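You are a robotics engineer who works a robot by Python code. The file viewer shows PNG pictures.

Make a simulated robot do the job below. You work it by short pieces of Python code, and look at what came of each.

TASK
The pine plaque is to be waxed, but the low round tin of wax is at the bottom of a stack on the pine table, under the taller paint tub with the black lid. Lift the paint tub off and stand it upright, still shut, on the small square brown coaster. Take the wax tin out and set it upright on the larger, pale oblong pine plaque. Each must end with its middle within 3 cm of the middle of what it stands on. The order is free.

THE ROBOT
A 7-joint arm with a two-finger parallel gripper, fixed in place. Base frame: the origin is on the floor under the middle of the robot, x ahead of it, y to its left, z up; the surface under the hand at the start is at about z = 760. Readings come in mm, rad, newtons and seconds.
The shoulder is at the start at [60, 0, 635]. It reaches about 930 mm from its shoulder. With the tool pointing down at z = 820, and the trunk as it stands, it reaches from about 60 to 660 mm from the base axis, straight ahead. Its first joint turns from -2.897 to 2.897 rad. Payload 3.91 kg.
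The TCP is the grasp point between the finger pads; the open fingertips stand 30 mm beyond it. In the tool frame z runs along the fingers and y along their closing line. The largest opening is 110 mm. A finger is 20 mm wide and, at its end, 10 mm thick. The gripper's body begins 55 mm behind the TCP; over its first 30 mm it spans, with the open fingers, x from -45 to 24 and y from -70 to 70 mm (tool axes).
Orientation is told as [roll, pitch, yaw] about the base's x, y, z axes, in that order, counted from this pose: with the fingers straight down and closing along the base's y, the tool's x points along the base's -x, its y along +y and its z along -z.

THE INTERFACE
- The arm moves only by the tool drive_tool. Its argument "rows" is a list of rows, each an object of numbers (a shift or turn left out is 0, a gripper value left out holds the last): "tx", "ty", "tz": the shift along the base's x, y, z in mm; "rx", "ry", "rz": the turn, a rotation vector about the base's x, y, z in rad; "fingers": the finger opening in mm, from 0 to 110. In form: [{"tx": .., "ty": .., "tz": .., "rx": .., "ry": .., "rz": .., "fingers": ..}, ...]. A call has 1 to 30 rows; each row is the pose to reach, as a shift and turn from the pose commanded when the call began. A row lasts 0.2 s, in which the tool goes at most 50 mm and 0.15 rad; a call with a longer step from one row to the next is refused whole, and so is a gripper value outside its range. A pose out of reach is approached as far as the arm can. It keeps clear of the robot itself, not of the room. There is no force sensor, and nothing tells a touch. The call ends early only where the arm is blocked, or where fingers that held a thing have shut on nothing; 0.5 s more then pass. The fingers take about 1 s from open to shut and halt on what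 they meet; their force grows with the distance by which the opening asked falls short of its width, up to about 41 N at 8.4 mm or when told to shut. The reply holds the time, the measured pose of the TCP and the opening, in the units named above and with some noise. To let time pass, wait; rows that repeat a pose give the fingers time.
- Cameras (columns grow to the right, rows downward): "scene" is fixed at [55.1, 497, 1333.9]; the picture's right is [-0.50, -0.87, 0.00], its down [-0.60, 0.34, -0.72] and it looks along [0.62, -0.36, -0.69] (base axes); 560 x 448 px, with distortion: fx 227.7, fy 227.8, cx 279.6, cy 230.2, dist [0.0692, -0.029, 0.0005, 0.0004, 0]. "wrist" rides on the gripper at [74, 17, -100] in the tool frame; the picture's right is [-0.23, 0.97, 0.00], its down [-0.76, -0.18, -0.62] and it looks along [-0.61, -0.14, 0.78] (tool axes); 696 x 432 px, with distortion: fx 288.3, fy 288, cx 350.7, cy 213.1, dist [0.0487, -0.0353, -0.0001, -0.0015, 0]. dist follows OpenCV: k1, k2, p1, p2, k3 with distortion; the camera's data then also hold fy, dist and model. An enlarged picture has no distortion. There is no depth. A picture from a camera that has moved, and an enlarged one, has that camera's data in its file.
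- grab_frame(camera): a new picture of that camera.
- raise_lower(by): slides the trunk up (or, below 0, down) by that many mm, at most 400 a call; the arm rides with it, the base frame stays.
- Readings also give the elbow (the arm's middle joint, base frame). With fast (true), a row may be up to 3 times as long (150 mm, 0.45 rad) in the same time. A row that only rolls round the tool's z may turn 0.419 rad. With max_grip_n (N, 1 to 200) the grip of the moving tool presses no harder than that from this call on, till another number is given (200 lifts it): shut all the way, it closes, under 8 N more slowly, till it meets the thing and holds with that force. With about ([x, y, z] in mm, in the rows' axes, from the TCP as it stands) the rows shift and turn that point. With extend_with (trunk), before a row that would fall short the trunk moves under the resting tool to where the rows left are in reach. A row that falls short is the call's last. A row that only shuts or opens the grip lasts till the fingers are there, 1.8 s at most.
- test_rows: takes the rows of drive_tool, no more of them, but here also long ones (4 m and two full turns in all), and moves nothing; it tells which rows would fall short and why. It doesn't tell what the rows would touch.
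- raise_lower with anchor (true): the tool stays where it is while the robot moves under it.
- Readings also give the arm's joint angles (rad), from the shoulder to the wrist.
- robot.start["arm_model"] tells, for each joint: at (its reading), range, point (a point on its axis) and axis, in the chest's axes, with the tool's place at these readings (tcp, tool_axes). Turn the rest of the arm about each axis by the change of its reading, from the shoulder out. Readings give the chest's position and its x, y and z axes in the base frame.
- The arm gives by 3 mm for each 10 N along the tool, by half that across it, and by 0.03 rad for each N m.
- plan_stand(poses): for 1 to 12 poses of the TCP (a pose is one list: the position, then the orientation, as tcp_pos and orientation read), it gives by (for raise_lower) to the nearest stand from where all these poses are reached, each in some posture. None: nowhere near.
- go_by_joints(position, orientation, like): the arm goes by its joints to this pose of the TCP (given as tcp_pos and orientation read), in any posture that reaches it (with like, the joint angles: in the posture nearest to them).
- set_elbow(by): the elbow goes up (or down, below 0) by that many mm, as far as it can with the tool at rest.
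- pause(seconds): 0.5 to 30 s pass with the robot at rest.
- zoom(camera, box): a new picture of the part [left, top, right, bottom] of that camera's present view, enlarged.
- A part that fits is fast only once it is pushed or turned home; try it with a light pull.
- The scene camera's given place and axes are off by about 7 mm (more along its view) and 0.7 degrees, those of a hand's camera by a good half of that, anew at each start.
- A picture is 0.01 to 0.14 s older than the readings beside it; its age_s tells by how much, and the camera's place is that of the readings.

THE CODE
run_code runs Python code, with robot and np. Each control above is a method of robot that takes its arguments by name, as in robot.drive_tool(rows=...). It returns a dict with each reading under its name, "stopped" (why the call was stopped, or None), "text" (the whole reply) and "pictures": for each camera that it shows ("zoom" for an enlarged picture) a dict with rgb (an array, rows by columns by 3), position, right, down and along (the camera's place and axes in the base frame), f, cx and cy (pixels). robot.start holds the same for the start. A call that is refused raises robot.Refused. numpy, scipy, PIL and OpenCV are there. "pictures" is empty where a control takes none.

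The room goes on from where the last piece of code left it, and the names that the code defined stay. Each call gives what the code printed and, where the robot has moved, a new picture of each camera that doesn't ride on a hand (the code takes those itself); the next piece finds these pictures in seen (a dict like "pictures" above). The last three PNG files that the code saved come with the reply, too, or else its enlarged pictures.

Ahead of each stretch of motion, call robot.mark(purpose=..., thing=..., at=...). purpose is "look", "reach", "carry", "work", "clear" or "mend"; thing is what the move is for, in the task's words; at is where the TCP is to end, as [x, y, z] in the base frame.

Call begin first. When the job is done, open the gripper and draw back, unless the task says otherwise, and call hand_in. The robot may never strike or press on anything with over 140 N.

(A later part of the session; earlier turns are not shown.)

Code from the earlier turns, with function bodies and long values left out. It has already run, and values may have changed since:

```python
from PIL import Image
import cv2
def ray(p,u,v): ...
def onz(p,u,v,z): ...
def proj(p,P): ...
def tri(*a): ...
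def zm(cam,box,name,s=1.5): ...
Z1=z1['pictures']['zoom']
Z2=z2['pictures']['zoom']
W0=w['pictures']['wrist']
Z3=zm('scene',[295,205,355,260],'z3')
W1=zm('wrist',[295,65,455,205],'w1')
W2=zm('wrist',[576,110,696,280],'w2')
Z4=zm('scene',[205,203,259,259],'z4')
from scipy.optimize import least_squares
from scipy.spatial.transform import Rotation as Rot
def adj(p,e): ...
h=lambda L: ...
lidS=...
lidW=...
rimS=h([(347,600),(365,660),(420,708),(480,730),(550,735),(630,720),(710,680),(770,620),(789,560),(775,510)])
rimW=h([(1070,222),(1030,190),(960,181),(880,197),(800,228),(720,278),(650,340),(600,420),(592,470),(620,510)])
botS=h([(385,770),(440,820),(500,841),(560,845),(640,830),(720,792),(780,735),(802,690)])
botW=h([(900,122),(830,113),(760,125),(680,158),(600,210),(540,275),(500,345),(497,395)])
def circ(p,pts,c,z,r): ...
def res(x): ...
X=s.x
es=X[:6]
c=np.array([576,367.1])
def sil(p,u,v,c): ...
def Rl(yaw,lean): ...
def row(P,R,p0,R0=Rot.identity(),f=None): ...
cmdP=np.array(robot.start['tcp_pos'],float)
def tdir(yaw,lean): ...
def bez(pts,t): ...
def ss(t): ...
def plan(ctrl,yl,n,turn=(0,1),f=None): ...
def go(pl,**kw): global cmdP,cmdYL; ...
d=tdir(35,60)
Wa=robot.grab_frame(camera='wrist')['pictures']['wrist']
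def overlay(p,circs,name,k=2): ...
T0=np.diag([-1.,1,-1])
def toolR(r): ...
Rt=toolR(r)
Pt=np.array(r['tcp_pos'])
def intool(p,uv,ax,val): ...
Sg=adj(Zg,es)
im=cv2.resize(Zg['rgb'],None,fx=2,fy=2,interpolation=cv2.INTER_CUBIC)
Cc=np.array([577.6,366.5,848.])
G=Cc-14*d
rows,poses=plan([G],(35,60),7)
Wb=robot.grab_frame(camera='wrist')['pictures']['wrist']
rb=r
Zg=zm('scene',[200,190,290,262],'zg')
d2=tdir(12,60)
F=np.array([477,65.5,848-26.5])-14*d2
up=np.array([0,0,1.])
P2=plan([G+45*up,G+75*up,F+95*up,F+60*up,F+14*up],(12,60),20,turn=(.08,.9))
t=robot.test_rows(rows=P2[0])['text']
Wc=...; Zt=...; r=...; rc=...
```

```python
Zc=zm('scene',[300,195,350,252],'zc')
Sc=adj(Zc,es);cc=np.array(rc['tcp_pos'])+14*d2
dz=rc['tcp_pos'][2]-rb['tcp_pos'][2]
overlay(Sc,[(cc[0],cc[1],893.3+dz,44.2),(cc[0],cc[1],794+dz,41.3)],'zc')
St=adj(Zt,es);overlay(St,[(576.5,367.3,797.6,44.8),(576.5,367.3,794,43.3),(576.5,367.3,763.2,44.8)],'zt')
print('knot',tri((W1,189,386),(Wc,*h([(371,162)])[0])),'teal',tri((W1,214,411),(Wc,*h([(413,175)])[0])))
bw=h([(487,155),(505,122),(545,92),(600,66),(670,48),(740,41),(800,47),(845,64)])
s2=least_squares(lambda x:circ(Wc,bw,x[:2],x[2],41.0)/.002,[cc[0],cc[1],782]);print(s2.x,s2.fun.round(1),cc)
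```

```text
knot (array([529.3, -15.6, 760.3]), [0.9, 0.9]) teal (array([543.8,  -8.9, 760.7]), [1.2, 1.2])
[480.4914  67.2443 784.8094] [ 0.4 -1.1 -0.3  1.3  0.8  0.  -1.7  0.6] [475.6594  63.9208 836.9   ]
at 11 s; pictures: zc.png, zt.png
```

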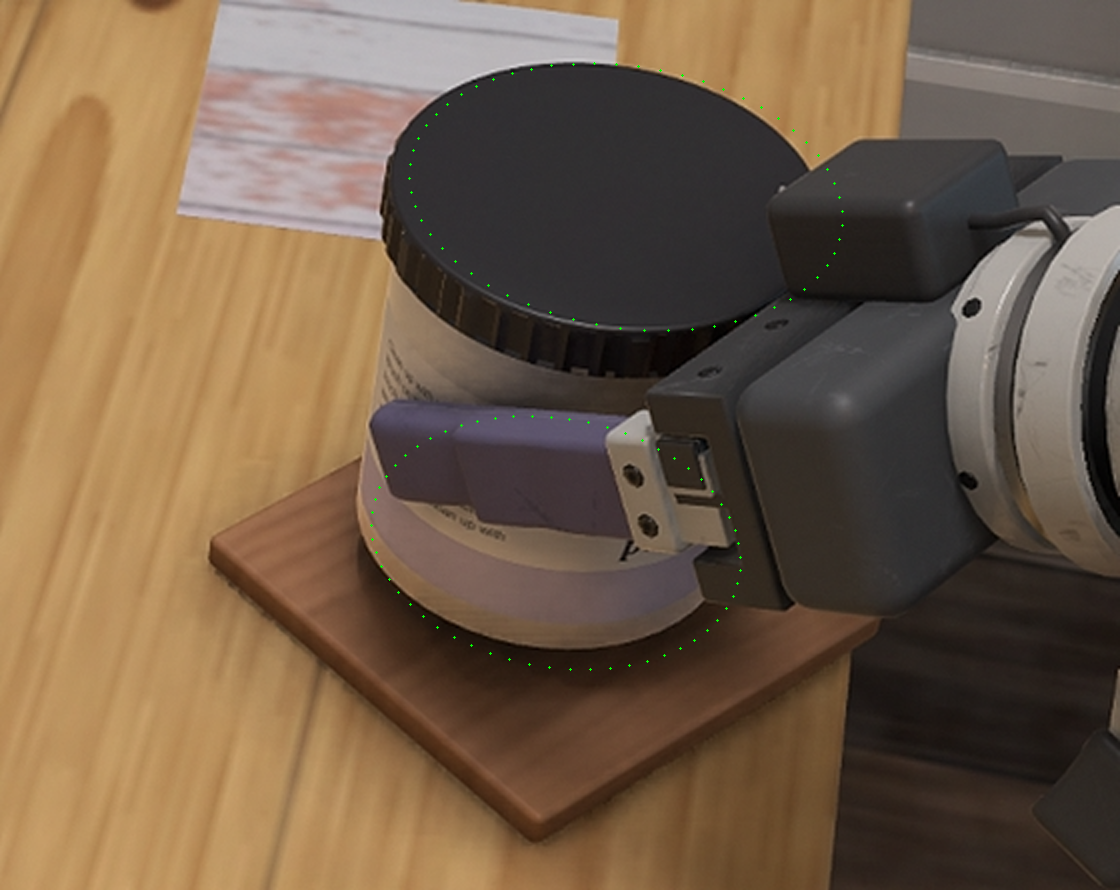

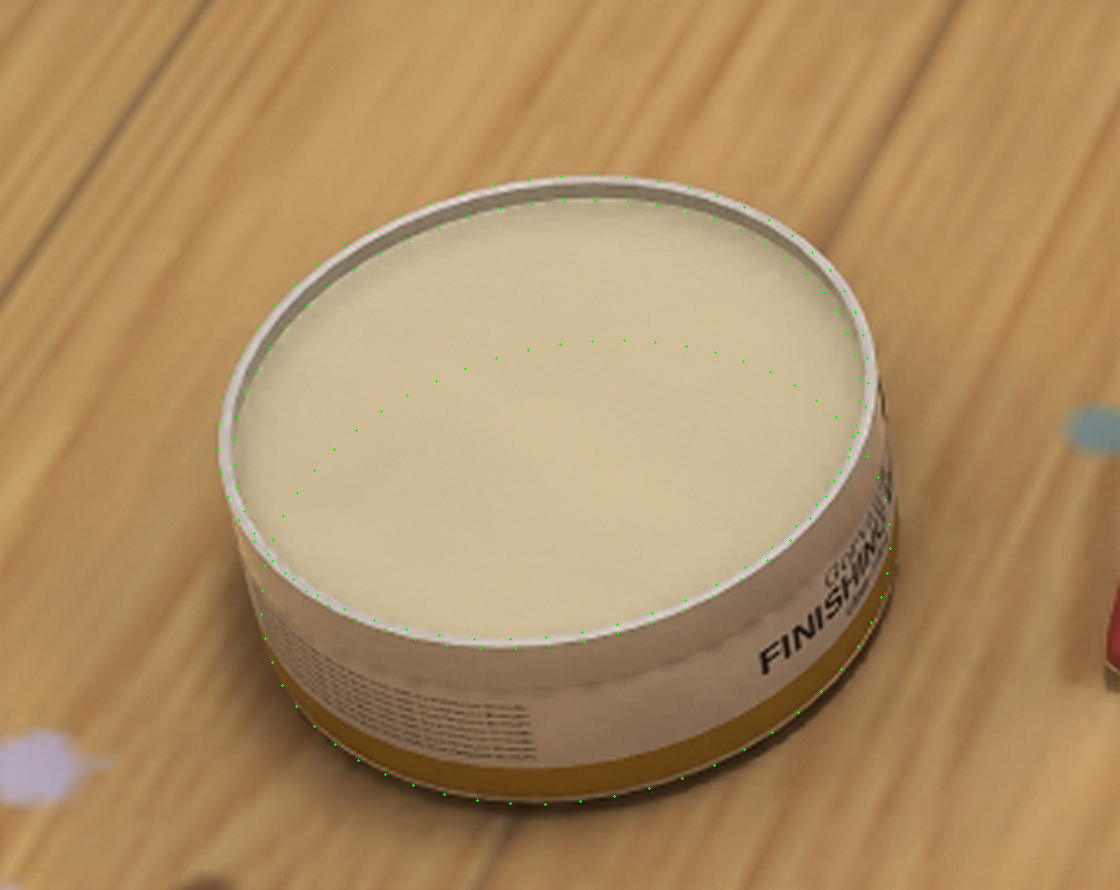

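```python
F=cmdP+np.array([-2,0,-16.5])
robot.mark(purpose="carry",thing="paint tub with the black lid",at=[float(v) for v in F])
r=go(plan([F+8*up,F],(12,60),4));rd=r
Wd=robot.grab_frame(camera='wrist')['pictures']['wrist'];overlay(Wd,[],'wd')
Zd=zm('scene',[300,195,350,252],'zd');overlay(adj(Zd,es),[(475.7,65.6,769.8,41.3)],'zd')
```

```text
None | cmd [463.1406  62.9792 826.    ] [12. 60.]
time_s: 12.4
tcp_pos: [463.0, 60.0, 829.9]
orientation: [-0.002, -1.045, 0.215]
width: 82.6
joint angles: [-0.223, -0.405, -0.086, 2.262, 0.173, 0.244, -0.23]
elbow: [-47.9, -28.6, 996.3]
joints allow a turn about the tool's z of: [2.618, -4.014]
trunk travel left (down, up): [-190.0, 0.0]
chest position: [0.6, 1.7, 634.6]
chest axes: [[1.0, 0.0, -0.0002], [0.0, 1.0, -0.0011], [0.0002, 0.0011, 1.0]]
at 12 s; pictures: scene, wd.png, zd.png
```

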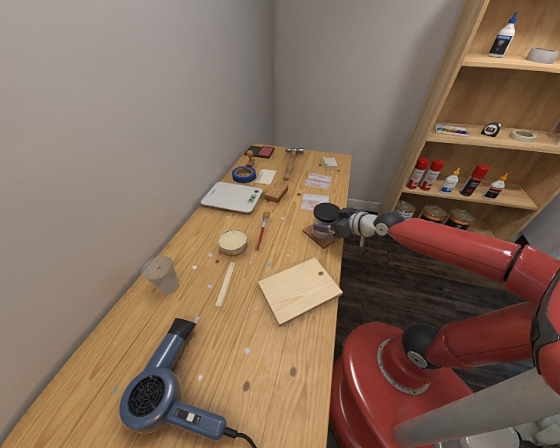

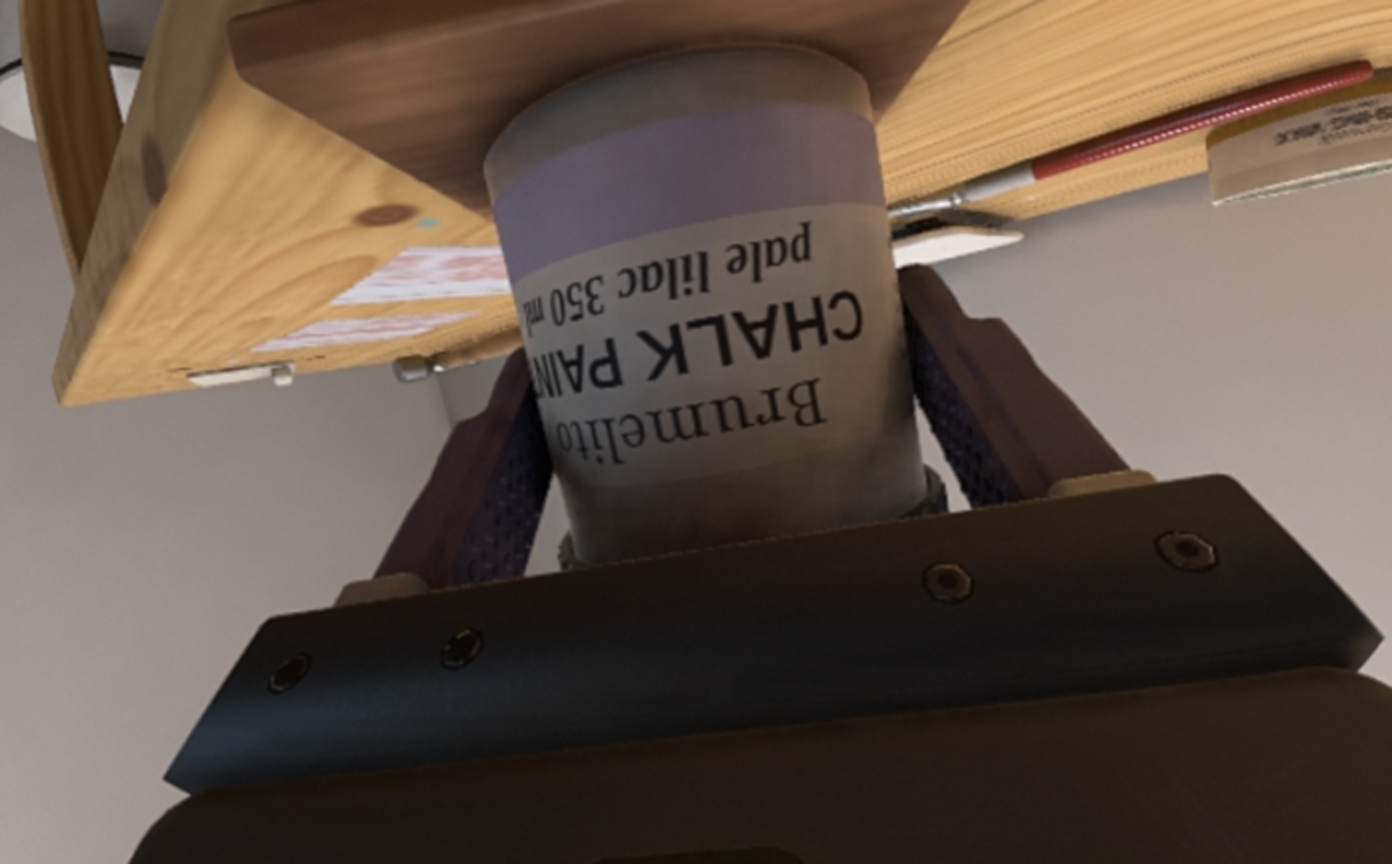

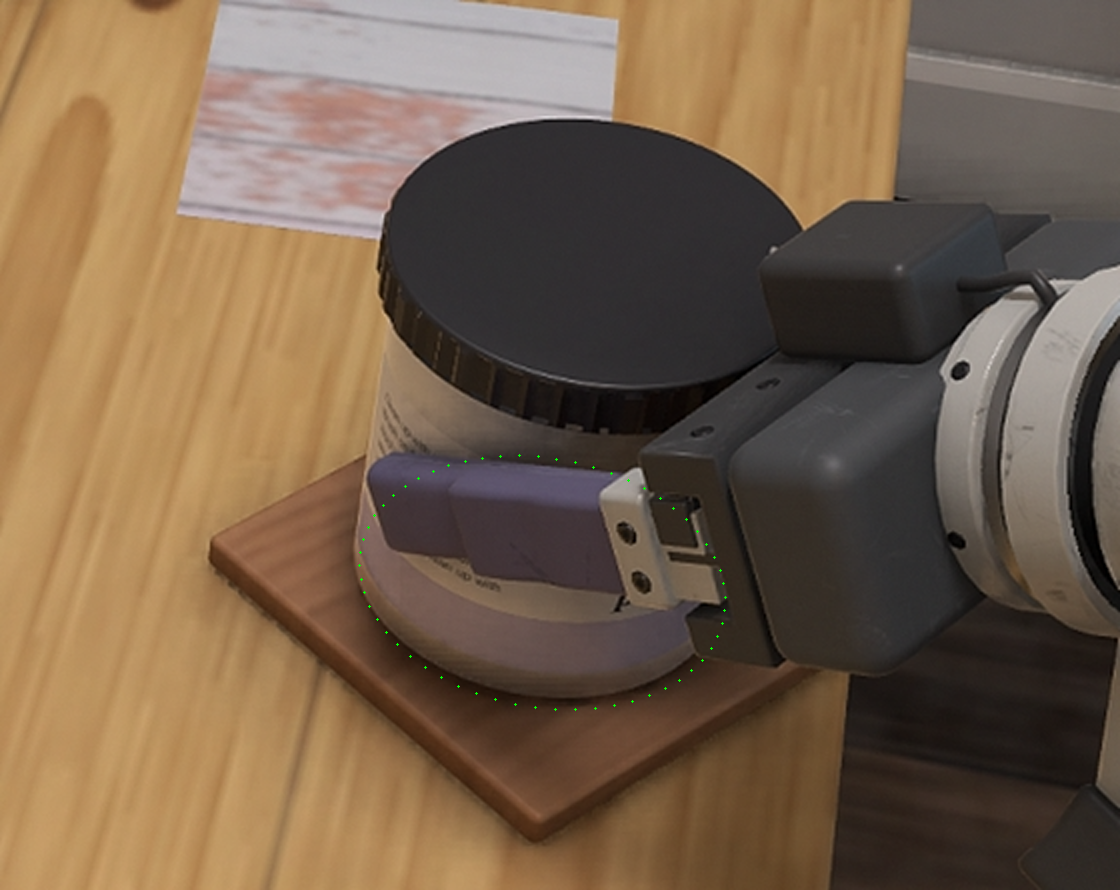

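```python
print(Wb['position'],Wc['position'],Wd['position'])
print('corner top',tri((W1,165,155),(Wd,*h([(240,78)])[0])))
print('knot',tri((W1,189,386),(Wd,*h([(385,215)])[0])),tri((Wc,*h([(371,162)])[0]),(Wd,*h([(385,215)])[0])))
s2=least_squares(lambda x:circ(Wd,bw,x[:2],x[2],41.0)/.002,[cc[0],cc[1],770]);print(s2.x)
Pc=tri((W1,165,155),(Wd,*h([(240,78)])[0]))[0]
print([sil(Wd,*q,Pc[:2]) for q in h([(238,78),(229,18)])])
Wz=zm('wrist',[220,0,460,130],'wz')
# actual motion of the lid in the scene picture
a=cv2.cvtColor(Zc['rgb'],cv2.COLOR_RGB2GRAY);b=cv2.cvtColor(Zd['rgb'],cv2.COLOR_RGB2GRAY)
m=cv2.matchTemplate(b,a[150:270,220:380],cv2.TM_CCOEFF_NORMED);print(np.array(cv2.minMaxLoc(m)[3])-[220,150])
Q=np.array([430,100,865.]);print(proj(Sc,Q+[-2,0,-16.5])-proj(Sc,Q),proj(Sc,Q+[-2,0,-14])-proj(Sc,Q))
```

```text
[456.  301.2 844.4] [339.   51.3 832.3] [337.9  51.6 817.4]
corner top (array([430.7,   5.3, 768.3]), [0.9, 0.9])
knot (array([529.7, -15.7, 759.7]), [0.8, 0.8]) (array([536. , -18.9, 757.7]), [0.1, 0.1])
[479.3115  67.7048 769.7128]
[(np.float64(1.1), np.float64(768.3)), (np.float64(0.3), np.float64(760.1))]
[-3 29]
[[-3.2359 33.358 ]] [[-2.2751 28.8147]]
at 12 s; pictures: wz.png
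```

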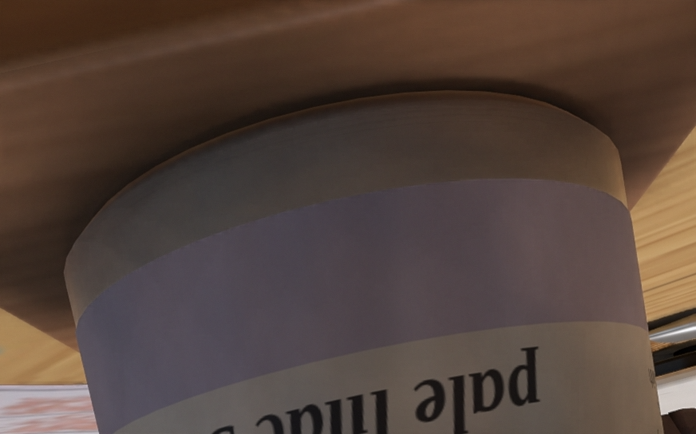

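```python
d3=tdir(35,25);TC=np.array([579.5,368.]);G2=np.r_[TC,780.7]-18*d3;pre2=G2-60*d3
P3=plan([F-110*d2,F-185*d2,np.array([430,230,930]),pre2-70*d3,pre2],(35,25),21,turn=(.17,.95));print(P3[1].round(1),G2)
fp=np.array([(x,y,z) for x in(-11,11) for y in(-72,-55,55,72) for z in (30,15,0,-25,-55)]+[(x,y,-55) for x in(-45,0,24) for y in range(-70,71,14)]+[(74+a,17+b,-100+c_) for a in(-22,22) for b in(-22,22) for c_ in(-22,22)],float)
def clear(poses,c,rad,top):
    o=[]
    for p in poses:
        Q=p[:3]+fp@(Rl(*p[3:]).as_matrix()@T0).T
        o.append(np.maximum(np.linalg.norm(Q[:,:2]-c,axis=1)-rad,Q[:,2]-top).min())
    return np.round(o,0)
print(clear(P3[1],np.array([478,65.5]),45,865))
print(robot.test_rows(rows=P3[0])['text'])
print('stick',onz(adj(Z1,es),253,401,763),onz(adj(Z1,es),281,403,763),'brush',onz(adj(Z1,es),403,338,767),onz(adj(Z1,es),455,125,767))
```

```text
[[460.5  62.4 827.5  12.   60. ]
 [453.1  60.9 831.9  12.   60. ]
 [441.3  58.5 839.   12.   60. ]
 [425.7  56.1 848.6  12.   60. ]
 [407.2  55.1 861.   12.   60. ]
 [388.   60.5 876.9  12.8  58.7]
 [378.4  80.6 893.2  14.6  56. ]
 [383.2 108.8 903.4  16.6  53.1]
 [394.9 138.  909.   18.6  50. ]
 [410.1 167.1 911.8  20.7  46.8]
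 [427.2 195.6 912.6  22.8  43.6]
 [445.3 223.1 911.6  24.9  40.4]
 [463.9 249.1 909.   26.9  37.3]
 [482.2 273.1 904.7  28.8  34.4]
 [499.7 294.6 898.8  30.6  31.7]
 [515.8 313.2 891.1  32.3  29.2]
 [529.6 328.1 881.8  33.7  27. ]
 [540.4 338.8 871.5  34.8  25.2]
 [547.6 345.3 861.5  35.   25. ]
 [551.4 348.3 854.1  35.   25. ]
 [552.5 349.1 851.4  35.   25. ]] [573.2686 363.6367 797.0135]
[  9.  10.  10.  13.  19.  25.  21.  16.  16.  18.  25.  44.  64.  77.
 100. 122. 141. 151. 155. 158. 158.]
every row is in reach
stick [518.0012 402.1752 763.    ] [508.8189 388.903  763.    ] brush [515.2195 308.7661 767.    ] [674.8863 190.6876 767.    ]
at 12 s; pictures: scene
```

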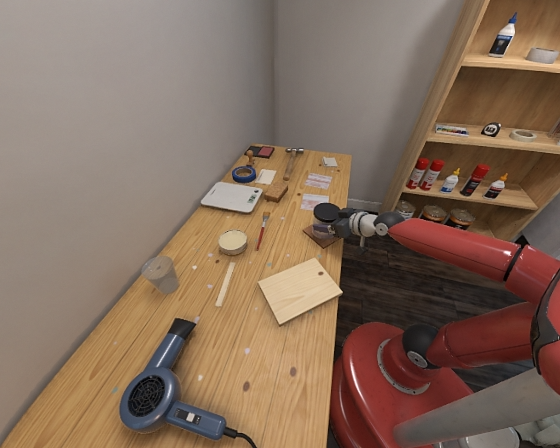

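```python
B=F-92*d2+10*up
rows,poses=plan([F-55*d2,B],(12,60),5,f=110)
robot.mark(purpose="clear",thing="paint tub with the black lid",at=[float(v) for v in B])
r=go(([dict(fingers=110)]+rows,poses))
P3=plan([np.array([385,200,925]),pre2-85*d3,pre2],(35,25),14,turn=(.05,.95))
cl=clear(P3[1],np.array([478,65.5]),45,865);t=robot.test_rows(rows=P3[0])['text'];print(cl,t)
if r['stopped'] is None and cl.min()>18 and 'every row' in t:
    robot.mark(purpose="reach",thing="wax tin",at=[float(v) for v in G2])
    r=go(P3)
re_=r
We=robot.grab_frame(camera='wrist')['pictures']['wrist'];overlay(We,[(*TC,794.4,44.8),(*TC,760,44.8)],'we')
Ze=zm('scene',[300,195,350,252],'ze');Zf=zm('scene',[195,175,285,265],'zf')
```

```text
None | cmd [385.2073  46.414  882.    ] [12. 60.]
time_s: 15.1
tcp_pos: [385.1, 45.6, 883.5]
orientation: [-0.005, -1.048, 0.216]
width: 109.3
joint angles: [-0.157, -0.642, -0.051, 2.241, 0.138, 0.504, -0.197]
elbow: [-132.0, -31.9, 958.2]
joints allow a turn about the tool's z of: [1.92, -4.014]
trunk travel left (down, up): [-190.0, 0.0]
chest position: [0.2, 1.7, 634.6]
chest axes: [[1.0, 0.0, 0.0005], [0.0, 1.0, -0.001], [-0.0005, 0.001, 1.0]]
[ 34.  23.  18.   8.  13.  17.  44.  70.  89. 117. 142. 153. 157. 158.] every row is in reach
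at 15 s; pictures: scene, we.png, ze.png, zf.png
```

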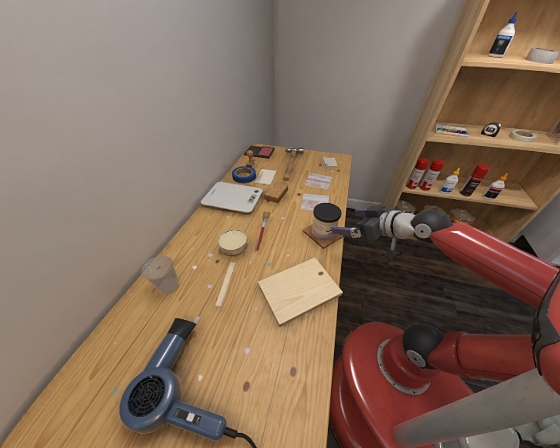

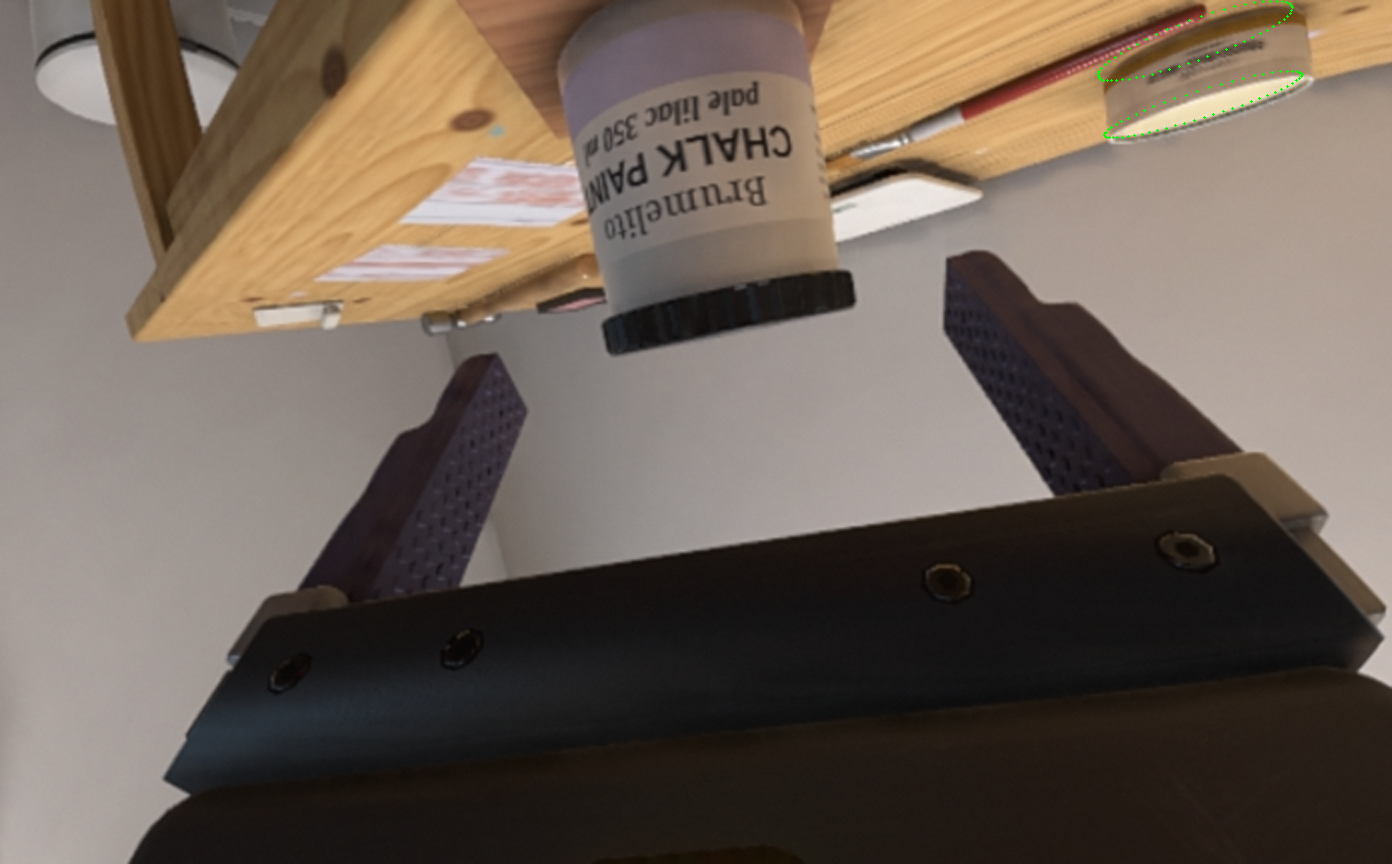

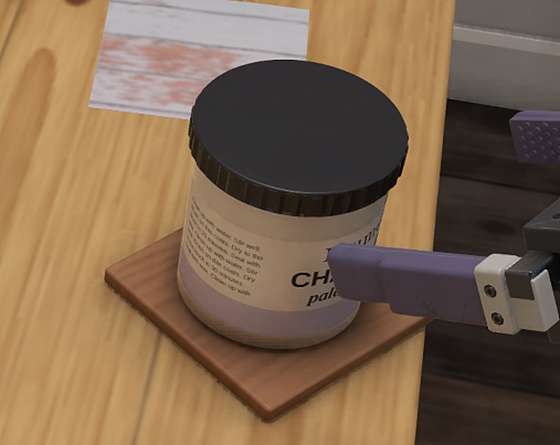

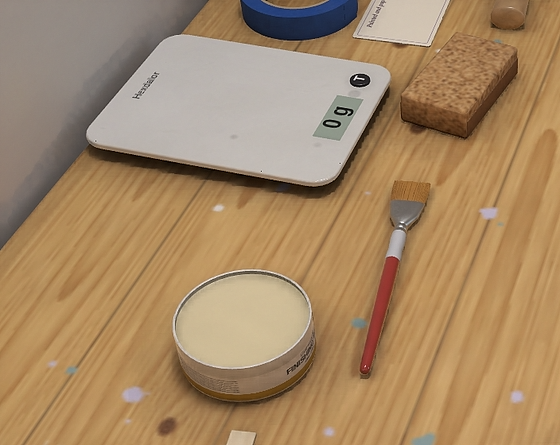

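```python
P3=plan([np.array([383,150,958]),pre2-95*d3,pre2],(35,25),14,turn=(.08,.95))
cl=clear(P3[1],np.array([478,65.5]),45,865);t=robot.test_rows(rows=P3[0])['text'];print(cl,t)
if cl.min()>18 and 'every row' in t:
    robot.mark(purpose="reach",thing="wax tin",at=[float(v) for v in G2])
    r=go(P3);re_=r
    We=robot.grab_frame(camera='wrist')['pictures']['wrist'];overlay(We,[(*TC,794.4,44.8),(*TC,760,44.8)],'we')
    Zf=zm('scene',[195,175,285,265],'zf')
```

```text
[ 35.  24.  19.  24.  32.  35.  45.  71.  86. 116. 142. 153. 157. 158.] every row is in reach
None | cmd [552.4973 349.0925 851.392 ] [35. 25.]
time_s: 19.0
tcp_pos: [551.9, 348.1, 854.3]
orientation: [-0.003, -0.436, 0.615]
width: 109.3
joint angles: [-0.295, 0.41, 0.518, 1.094, -0.265, 1.25, 0.147]
elbow: [227.7, 68.3, 962.3]
joints allow a turn about the tool's z of: [2.967, -3.491]
trunk travel left (down, up): [-190.0, 0.0]
chest position: [1.7, 1.4, 635.1]
chest axes: [[1.0, 0.0, -0.002], [0.0, 1.0, -0.0026], [0.002, 0.0026, 1.0]]
at 19 s; pictures: scene, we.png, zf.png
```

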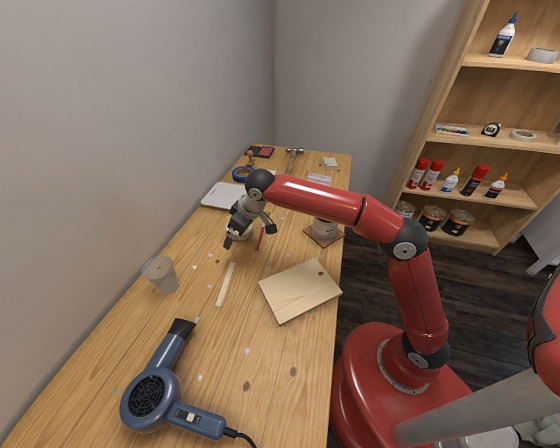

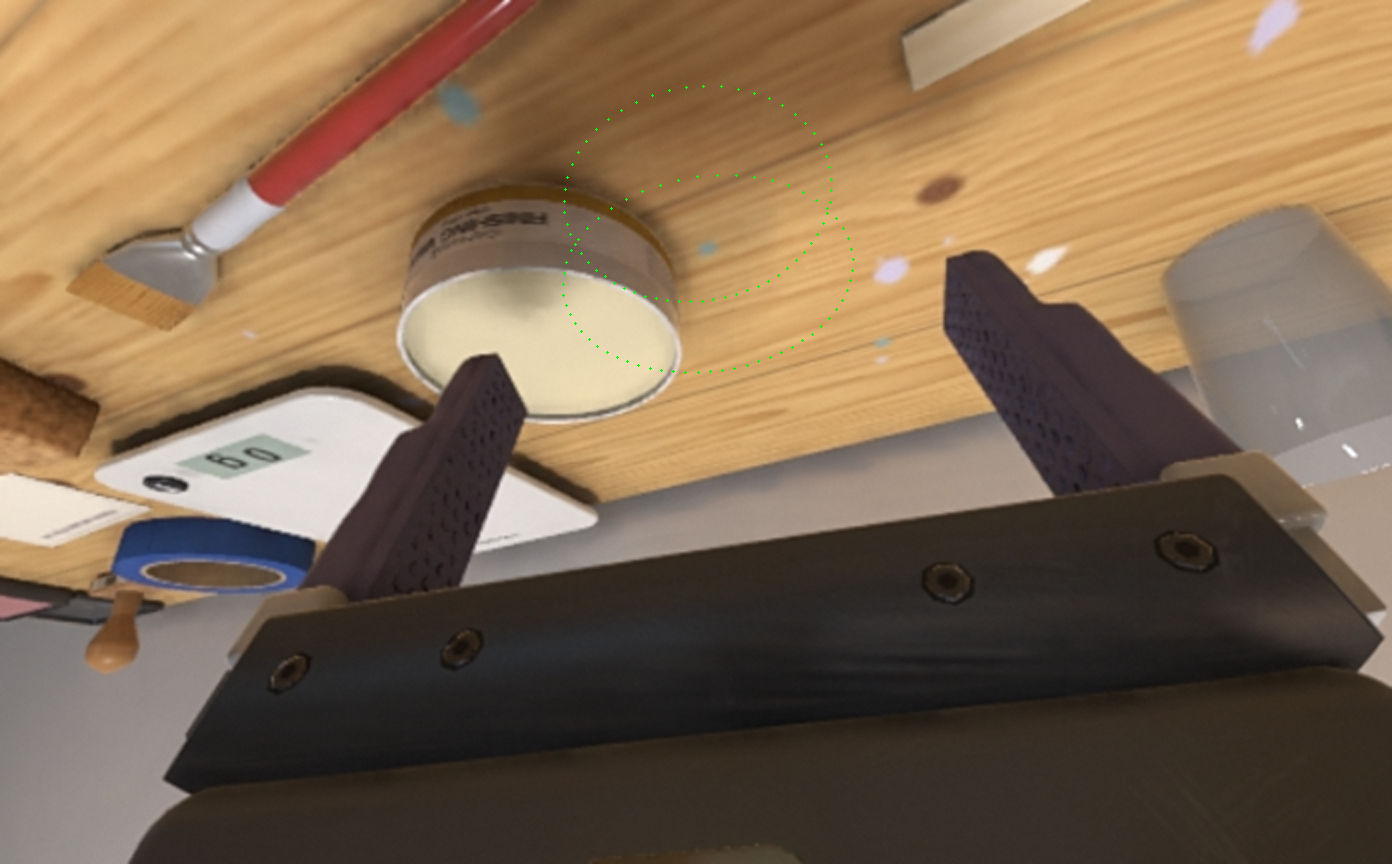

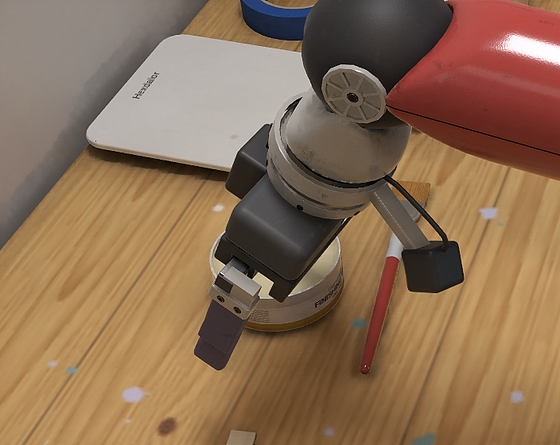

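```python
We2=robot.grab_frame(camera='wrist')['pictures']['wrist']
rim=h([(397,337),(408,305),(440,282),(480,268),(530,263),(580,270),(630,289),(668,320),(682,353),(668,385),(630,410),(570,423),(535,421),(430,389),(406,364)])
bot=h([(420,228),(450,201),(490,187),(530,184),(580,190),(625,211),(660,245)])
s3=least_squares(lambda x:np.r_[circ(We2,rim,x[:2],x[2],x[3]),circ(We2,bot,x[:2],760.5,x[3])]/.002,[640,330,795,45]);print(s3.x,s3.fun.round(1))
x=s3.x;overlay(We2,[(x[0],x[1],x[2],x[3]),(x[0],x[1],760.5,x[3])],'we')
for n,uv,z in [('knot',(940,189),760.5),('teal',(459,103),760.5),('brush a',(500,10),767),('brush b',(265,197),767),('ferrule',(215,285),765),('bristle',(170,330),763),('scale a',(330,388),778),('scale b',(385,400),778),('scale c',(595,512),778),('scale d',(105,465),778)]: print(n,onz(We2,*h([uv])[0],z).round(1))
print('knot scene',onz(adj(Z1,es),181,396,763.2),'teal',onz(adj(Z1,es),397,281,763.2))
print(tri((W2,556,47),(We2,*h([(940,189)])[0])),We2['position'])
Zf2=zm('scene',[195,175,285,265],'zf');overlay(adj(Zf2,es),[(x[0],x[1],797.6,44.8),(x[0],x[1],763.2,44.8)],'zf')
```

```text
[630.2379 327.2415 793.1982  48.0256] [-0.7 -0.3 -0.6  0.8  1.8  1.1 -0.1 -1.3  0.1  0.1  0.7  1.3 -0.2  1.2
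  0.  -0.8 -0.2  0.   0.   1.4 -0.  -1.8]
knot [543.  441.4 760.5]
teal [564.3 291.9 760.5]
brush a [533.7 299.4 767. ]
brush b [607.7 243.2 767. ]
ferrule [656.6 220.4 765. ]
bristle [692.3 198.4 763. ]
scale a [696.4 251.9 778. ]
scale b [701.6 271.2 778. ]
scale c [831.7 394.  778. ]
scale d [796.  149.7 778. ]
knot scene [541.4475 436.5074 763.2   ] teal [562.1803 290.3461 763.2   ]
(array([535.4, 426.7, 776.2]), [1.6, 1.6]) [452.2 299.1 913.4]
at 19 s; pictures: we.png, zf.png
```

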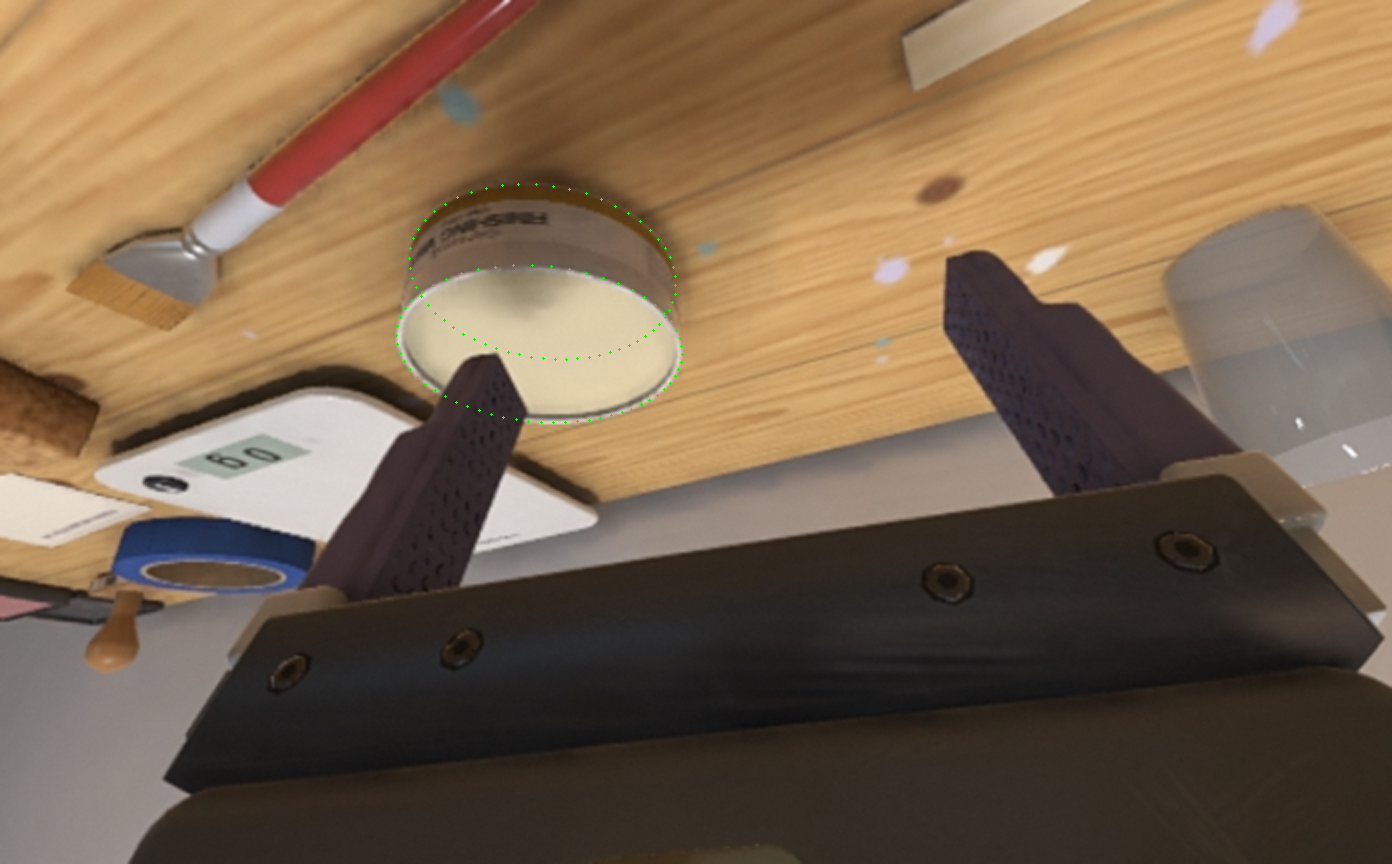

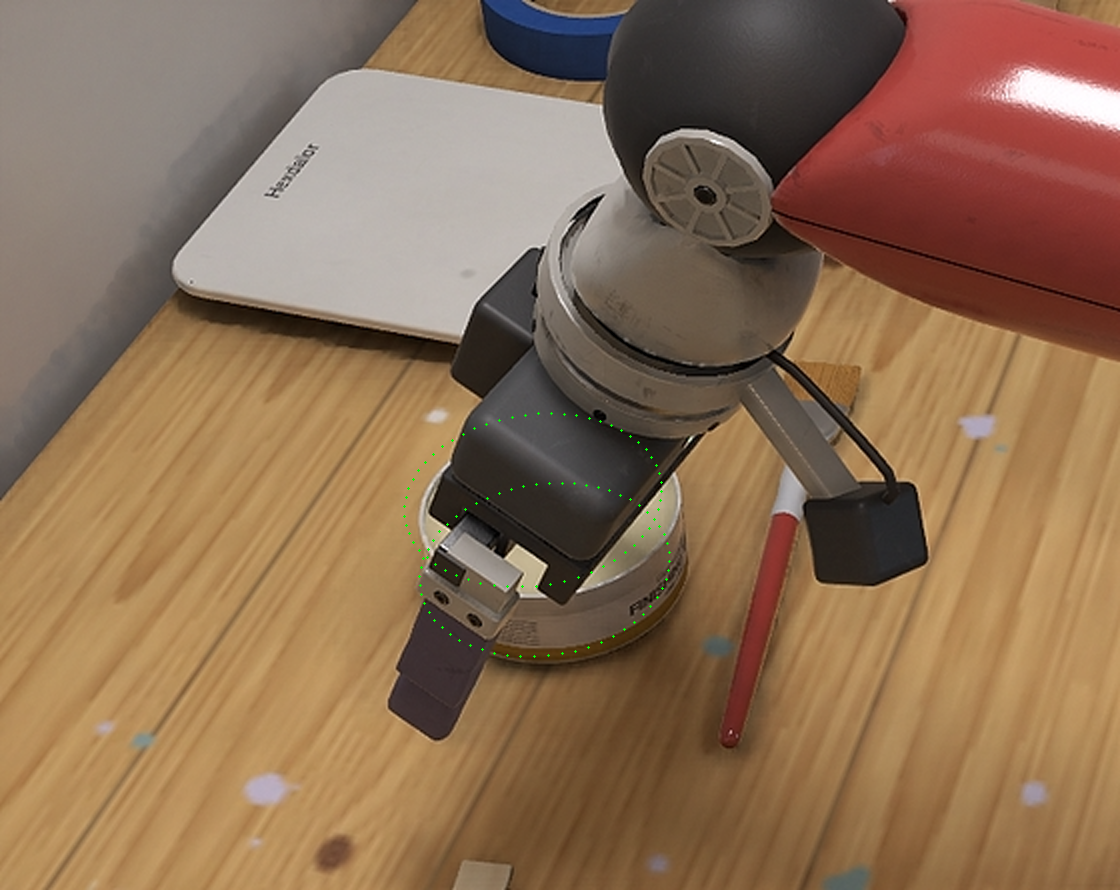

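```python
def adjw(p,e,n=np.zeros(6)):
    A=np.stack([p['right'],p['down'],p['along']],1);return adj(p,np.r_[A@e[:3],A@e[3:]]+n)
H=lambda u,v:h([(u,v)])[0]
Zn=zm('scene',[220,215,256,246],'zn');overlay(Zn,[],'zn')
views={'0':0,'a':1,'b':2,'c':3,'d':4,'e':5}
PT=[ # level, observations
(1,[(Z3,'s',(274,104)),(W1,'0',(271,404))]),
(1,[(Z3,'s',(446,236)),(W1,'0',(165,155)),(Wd,'d',H(240,78))]),
(1,[(Z3,'s',(267,347)),(W1,'0',(482,44))]),
(1,[(Z3,'s',(98,201)),(W1,'0',(535,328))]),
(0,[(Z3,'s',(338,107)),(W1,'0',(189,386)),(Wc,'c',H(371,162)),(Wd,'d',H(385,215))]),
(0,[(Z3,'s',(307,96)),(W1,'0',(214,411)),(Wc,'c',H(413,175)),(Wd,'d',H(428,223))]),
(0,[(Z1,'s',(181,396)),(W2,'0',(556,47)),(We2,'e',H(940,189)),(Wa,'a',H(1011,49)),(Wb,'b',H(1092,79))]),
(0,[(Z1,'s',(397,281)),(We2,'e',H(459,103))]),
(0,[(Z1,'s',(143,360)),(We2,'e',H(892,269))]),
(0,[(Z1,'s',(57,428)),(We2,'e',H(1045,260))]),
(0,[(Z1,'s',(73,333)),(We2,'e',H(881,343))]),
(0,[(Zf2,'s',H(436,416)),(Wa,'a',H(483,148)),(Wb,'b',H(426,202))]),
(0,[(Z2,'s',(331,176)),(W0,'0',(445,48))]),(0,[(Z2,'s',(157,205)),(W0,'0',(612,67))]),(0,[(Z2,'s',(222,173)),(W0,'0',(535.5,87))]),(0,[(Z2,'s',(91,198)),(W0,'0',(651,95))])]
def res2(x):
    e1,e2=x[:6],x[6:12];zt,zc=x[12:14];N=x[26:62].reshape(6,6);Q=x[62:].reshape(-1,2)
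    r=list(e1[:3]/5)+list(e1[3:]/.008)+list(e2[:3]/[2.5,2.5,5])+list(e2[3:]/.005)+[(zt-760)/4]+list((N/[.7,.7,.7,.002,.002,.002]).ravel())
    cam=lambda p,k:adj(p,e1) if k=='s' else adjw(p,e2,N[views[k]])
    for (l,ob),q in zip(PT,Q):
        for p,k,uv in ob: r+=list((proj(cam(p,k),np.r_[q,[zt,zc][l]])[0]-uv)/p['f']/(.0012 if k=='s' else .003))
    S_,W_=cam(Z4,'s'),cam(W2,'0')
    for c_,z,rad,a,b in((x[14:16],x[16],x[17],lidS,lidW),(x[18:20],x[20],x[21],rimS,rimW),(x[18:20],zt+x[25],x[22],botS,botW)):
        r+=list(circ(S_,a,c_,z,rad)/.0012)+list(circ(W_,b,c_,z,rad)/.003)
    E=cam(We2,'e');r+=list(circ(E,rim,x[23:25],x[20],x[21])/.003)+list(circ(E,bot,x[23:25],zt+x[25],x[22])/.003)+[(x[25]-.5)/.5]
    A=adjw(Wa,e2);tp=np.array([intool(A,uv,2,30) for uv in h([(497,357),(526,408),(947,262),(946,328)])])
    r+=[tp[:,0].mean()/1.5,tp[:,1].mean()/.7,(tp[2:,1].mean()-tp[:2,1].mean()-110.5)/1.2]
    return np.array(r)
x0=np.r_[X[:23],625,325,.5,np.zeros(36),np.array([onz(adj(ob[0][0],es),*ob[0][2],763)[:2] for l,ob in PT]).ravel()]
xs=np.ones(len(x0));xs[[3,4,5,9,10,11]]=.002;xs[26:62]=[1,1,1,.002,.002,.002]*6
s4=least_squares(res2,x0,x_scale=xs,max_nfev=12);Y=s4.x;print(Y[:26],s4.cost,len(s4.fun),np.abs(s4.fun).max(),s4.fun[-3:]);print(np.sqrt(np.diag(np.linalg.inv(s4.jac.T@s4.jac)))[:26]);print(Y[26:62].reshape(6,6))
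overlay(adj(Zn,Y[:6]),[(Y[23],Y[24],Y[20],Y[21]),(Y[23],Y[24],Y[12],Y[22])],'zn')
E=adjw(We2,Y[6:12],Y[56:62])
for n,uv,z in [('brush a',(500,10),767),('brush b',(265,197),767),('ferrule',(215,285),765),('bristle',(170,330),763),('scale a',(330,388),778),('scale b',(385,400),778)]: print(n,onz(E,*H(*uv),z).round(1))
print('plaque corner',tri((adj(Z2,Y[:6]),316,181),(adjw(W0,Y[6:12],Y[26:32]),479,37)))
```

```text
[-15.8055   7.5736   9.342   -0.0289   0.0123   0.008  -10.7296  -5.5797
 -10.3628  -0.0089   0.0567  -0.0646 771.8069 774.1083 553.0177 372.9648
 903.2635  44.005  552.93   370.9707 808.4656  45.2159  43.6133 608.7593
 331.3748   2.5405] 1893.2517650431134 218 17.348791765181854 [3.059  3.1328 7.0016]
[2.963  2.7738 2.4976 0.0027 0.0039 0.0031 0.7741 0.9427 0.9359 0.0029
 0.0027 0.0023 0.9216 1.0445 1.2837 1.1244 0.8864 0.2886 1.17   1.0879
 0.8781 0.2667 0.3834 1.2301 1.0043 0.4208]
[[ 1.0466 -3.5623  0.609  -0.0008  0.0007 -0.032 ]
 [ 3.4921 -3.6182 -9.7873 -0.0254 -0.0012  0.0005]
 [-4.1486 -2.5683 -7.6322 -0.0206 -0.0069  0.007 ]
 [ 1.8711  1.7567  4.6726 -0.0015 -0.0082  0.0034]
 [ 2.1042  0.9768  5.9862 -0.0024 -0.0087  0.0017]
 [-4.0555  6.8669  5.607   0.0179  0.0047  0.0054]]
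brush a [529.7 298.3 767. ]
brush b [613.8 245.8 767. ]
ferrule [669.3 225.6 765. ]
bristle [710.6 204.9 763. ]
scale a [711.5 262.3 778. ]
scale b [715.3 283.5 778. ]
plaque corner (array([380.7, 161.7, 781.3]), [0.8, 0.8])
at 19 s; pictures: zn.png
```

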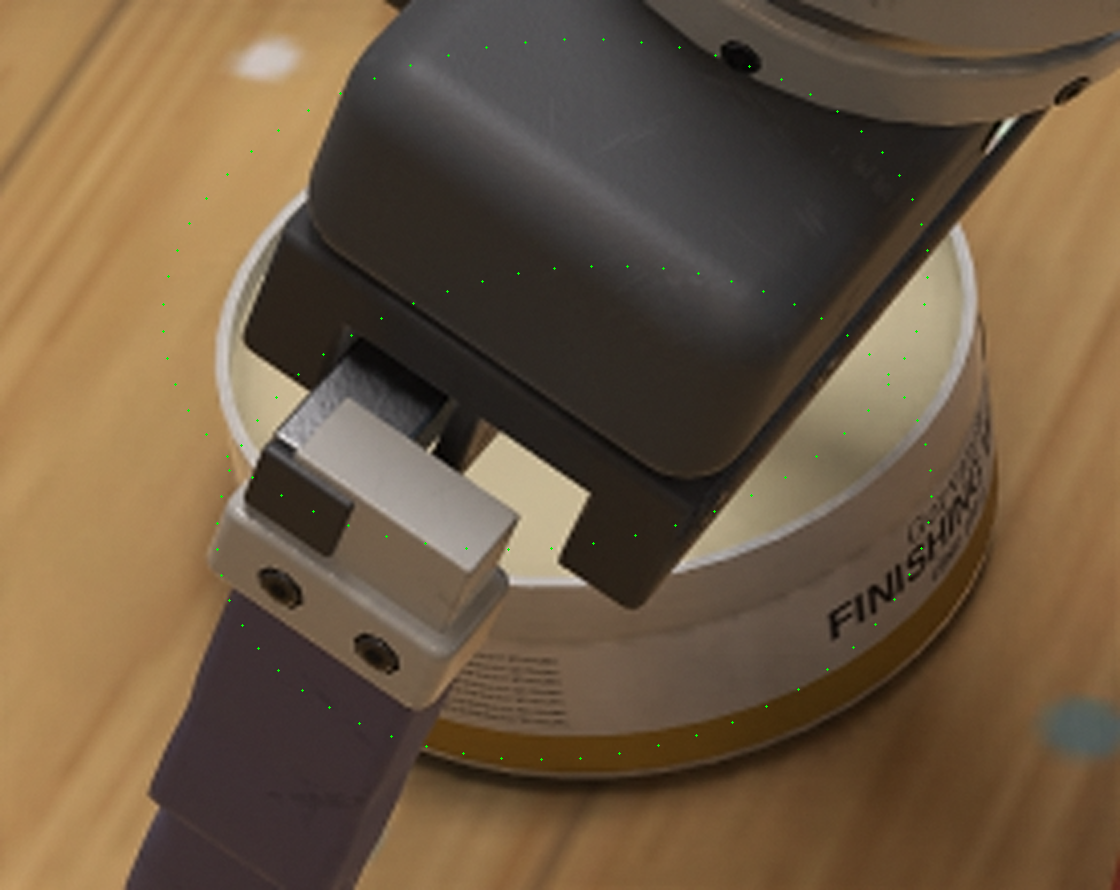

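```python
print(onz(Wa,*H(1011,49),761),onz(Wa,*H(483,148),761),onz(Wb,*H(426,202),761),onz(adj(Zf2,es),*H(436,416),763))
PT[6]=(0,PT[6][1][:3])
rimN=h([(300,196),(250,255),(222,315),(217,370),(235,440),(540,587),(720,565),(820,517),(900,452),(960,365),(978,290),(965,232)])
botN=h([(440,753),(510,771),(590,775),(700,760),(800,722),(890,663),(960,585)])
def res3(x):
    p=adj(Zn,x[:6]);return np.r_[res2(x),circ(p,rimN,x[23:25],x[20],x[21])/.0012,circ(p,botN,x[23:25],x[12]+x[25],x[22])/.0012]
s4=least_squares(res3,x0,x_scale=xs,max_nfev=15);Y=s4.x;print(Y[:26],s4.cost,len(s4.fun),np.abs(s4.fun).max(),s4.fun[-22:-19]);print(np.sqrt(np.diag(np.linalg.inv(s4.jac.T@s4.jac)))[:26]);print(Y[26:62].reshape(6,6))
overlay(adj(Zn,Y[:6]),[(Y[23],Y[24],Y[20],Y[21]),(Y[23],Y[24],Y[12],Y[22])],'zn')
E=adjw(We2,Y[6:12],Y[56:62]);overlay(E,[(Y[23],Y[24],Y[20],Y[21]),(Y[23],Y[24],Y[12],Y[22])],'we')
for n,uv,z in [('brush a',(500,10),767),('brush b',(265,197),767),('ferrule',(215,285),765),('bristle',(170,330),763),('scale a',(330,388),778),('scale b',(385,400),778)]: print(n,onz(E,*H(*uv),z).round(1))
print('plaque corner',tri((adj(Z2,Y[:6]),316,181),(adjw(W0,Y[6:12],Y[26:32]),479,37)))
```

```text
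[608.9094 603.1832 761.    ] [731.3065 333.6111 761.    ] [730.7242 333.3773 761.    ] [728.6124 331.8444 763.    ]
[ -4.3443   0.1568   6.7357  -0.007    0.0048  -0.0023  -3.2584  -1.0634
   3.2217   0.0043  -0.0019  -0.001  759.7086 768.5388 578.4428 367.0154
 891.4068  44.6432 579.2481 366.9408 794.8674  45.7165  45.1153 626.2101
 323.4013   1.6378] 38.140583236563536 233 2.2755182098814584 [-0.5835  0.4511  0.8886]
[2.8824 2.7426 2.5383 0.0028 0.0038 0.0031 0.7756 0.9509 0.9013 0.0028
 0.0029 0.0025 0.9278 1.0443 1.4656 1.064  0.9382 0.2871 1.3817 1.0314
 0.9383 0.2449 0.3996 1.4199 0.9664 0.4221]
[[ 0.393   0.2725 -0.3295 -0.0007  0.0001  0.0002]
 [ 0.036   0.0303  0.1117  0.0001 -0.0003  0.0001]
 [ 0.0516 -0.0661  0.1434 -0.     -0.0004 -0.0002]
 [-0.1298  0.1519 -0.4113  0.0003  0.0007  0.0002]
 [-0.28   -0.1557 -0.0362 -0.0002 -0.0006 -0.0003]
 [ 0.0143 -0.236   0.3988  0.0005  0.0012  0.0003]]
brush a [535.  296.9 767. ]
brush b [607.4 241.7 767. ]
ferrule [655.2 219.4 765. ]
bristle [690.  197.8 763. ]
scale a [693.3 250.4 778. ]
scale b [698.3 269.3 778. ]
plaque corner (array([393.2, 164.1, 775.2]), [0.2, 0.2])
at 19 s; pictures: zn.png, we.png
```

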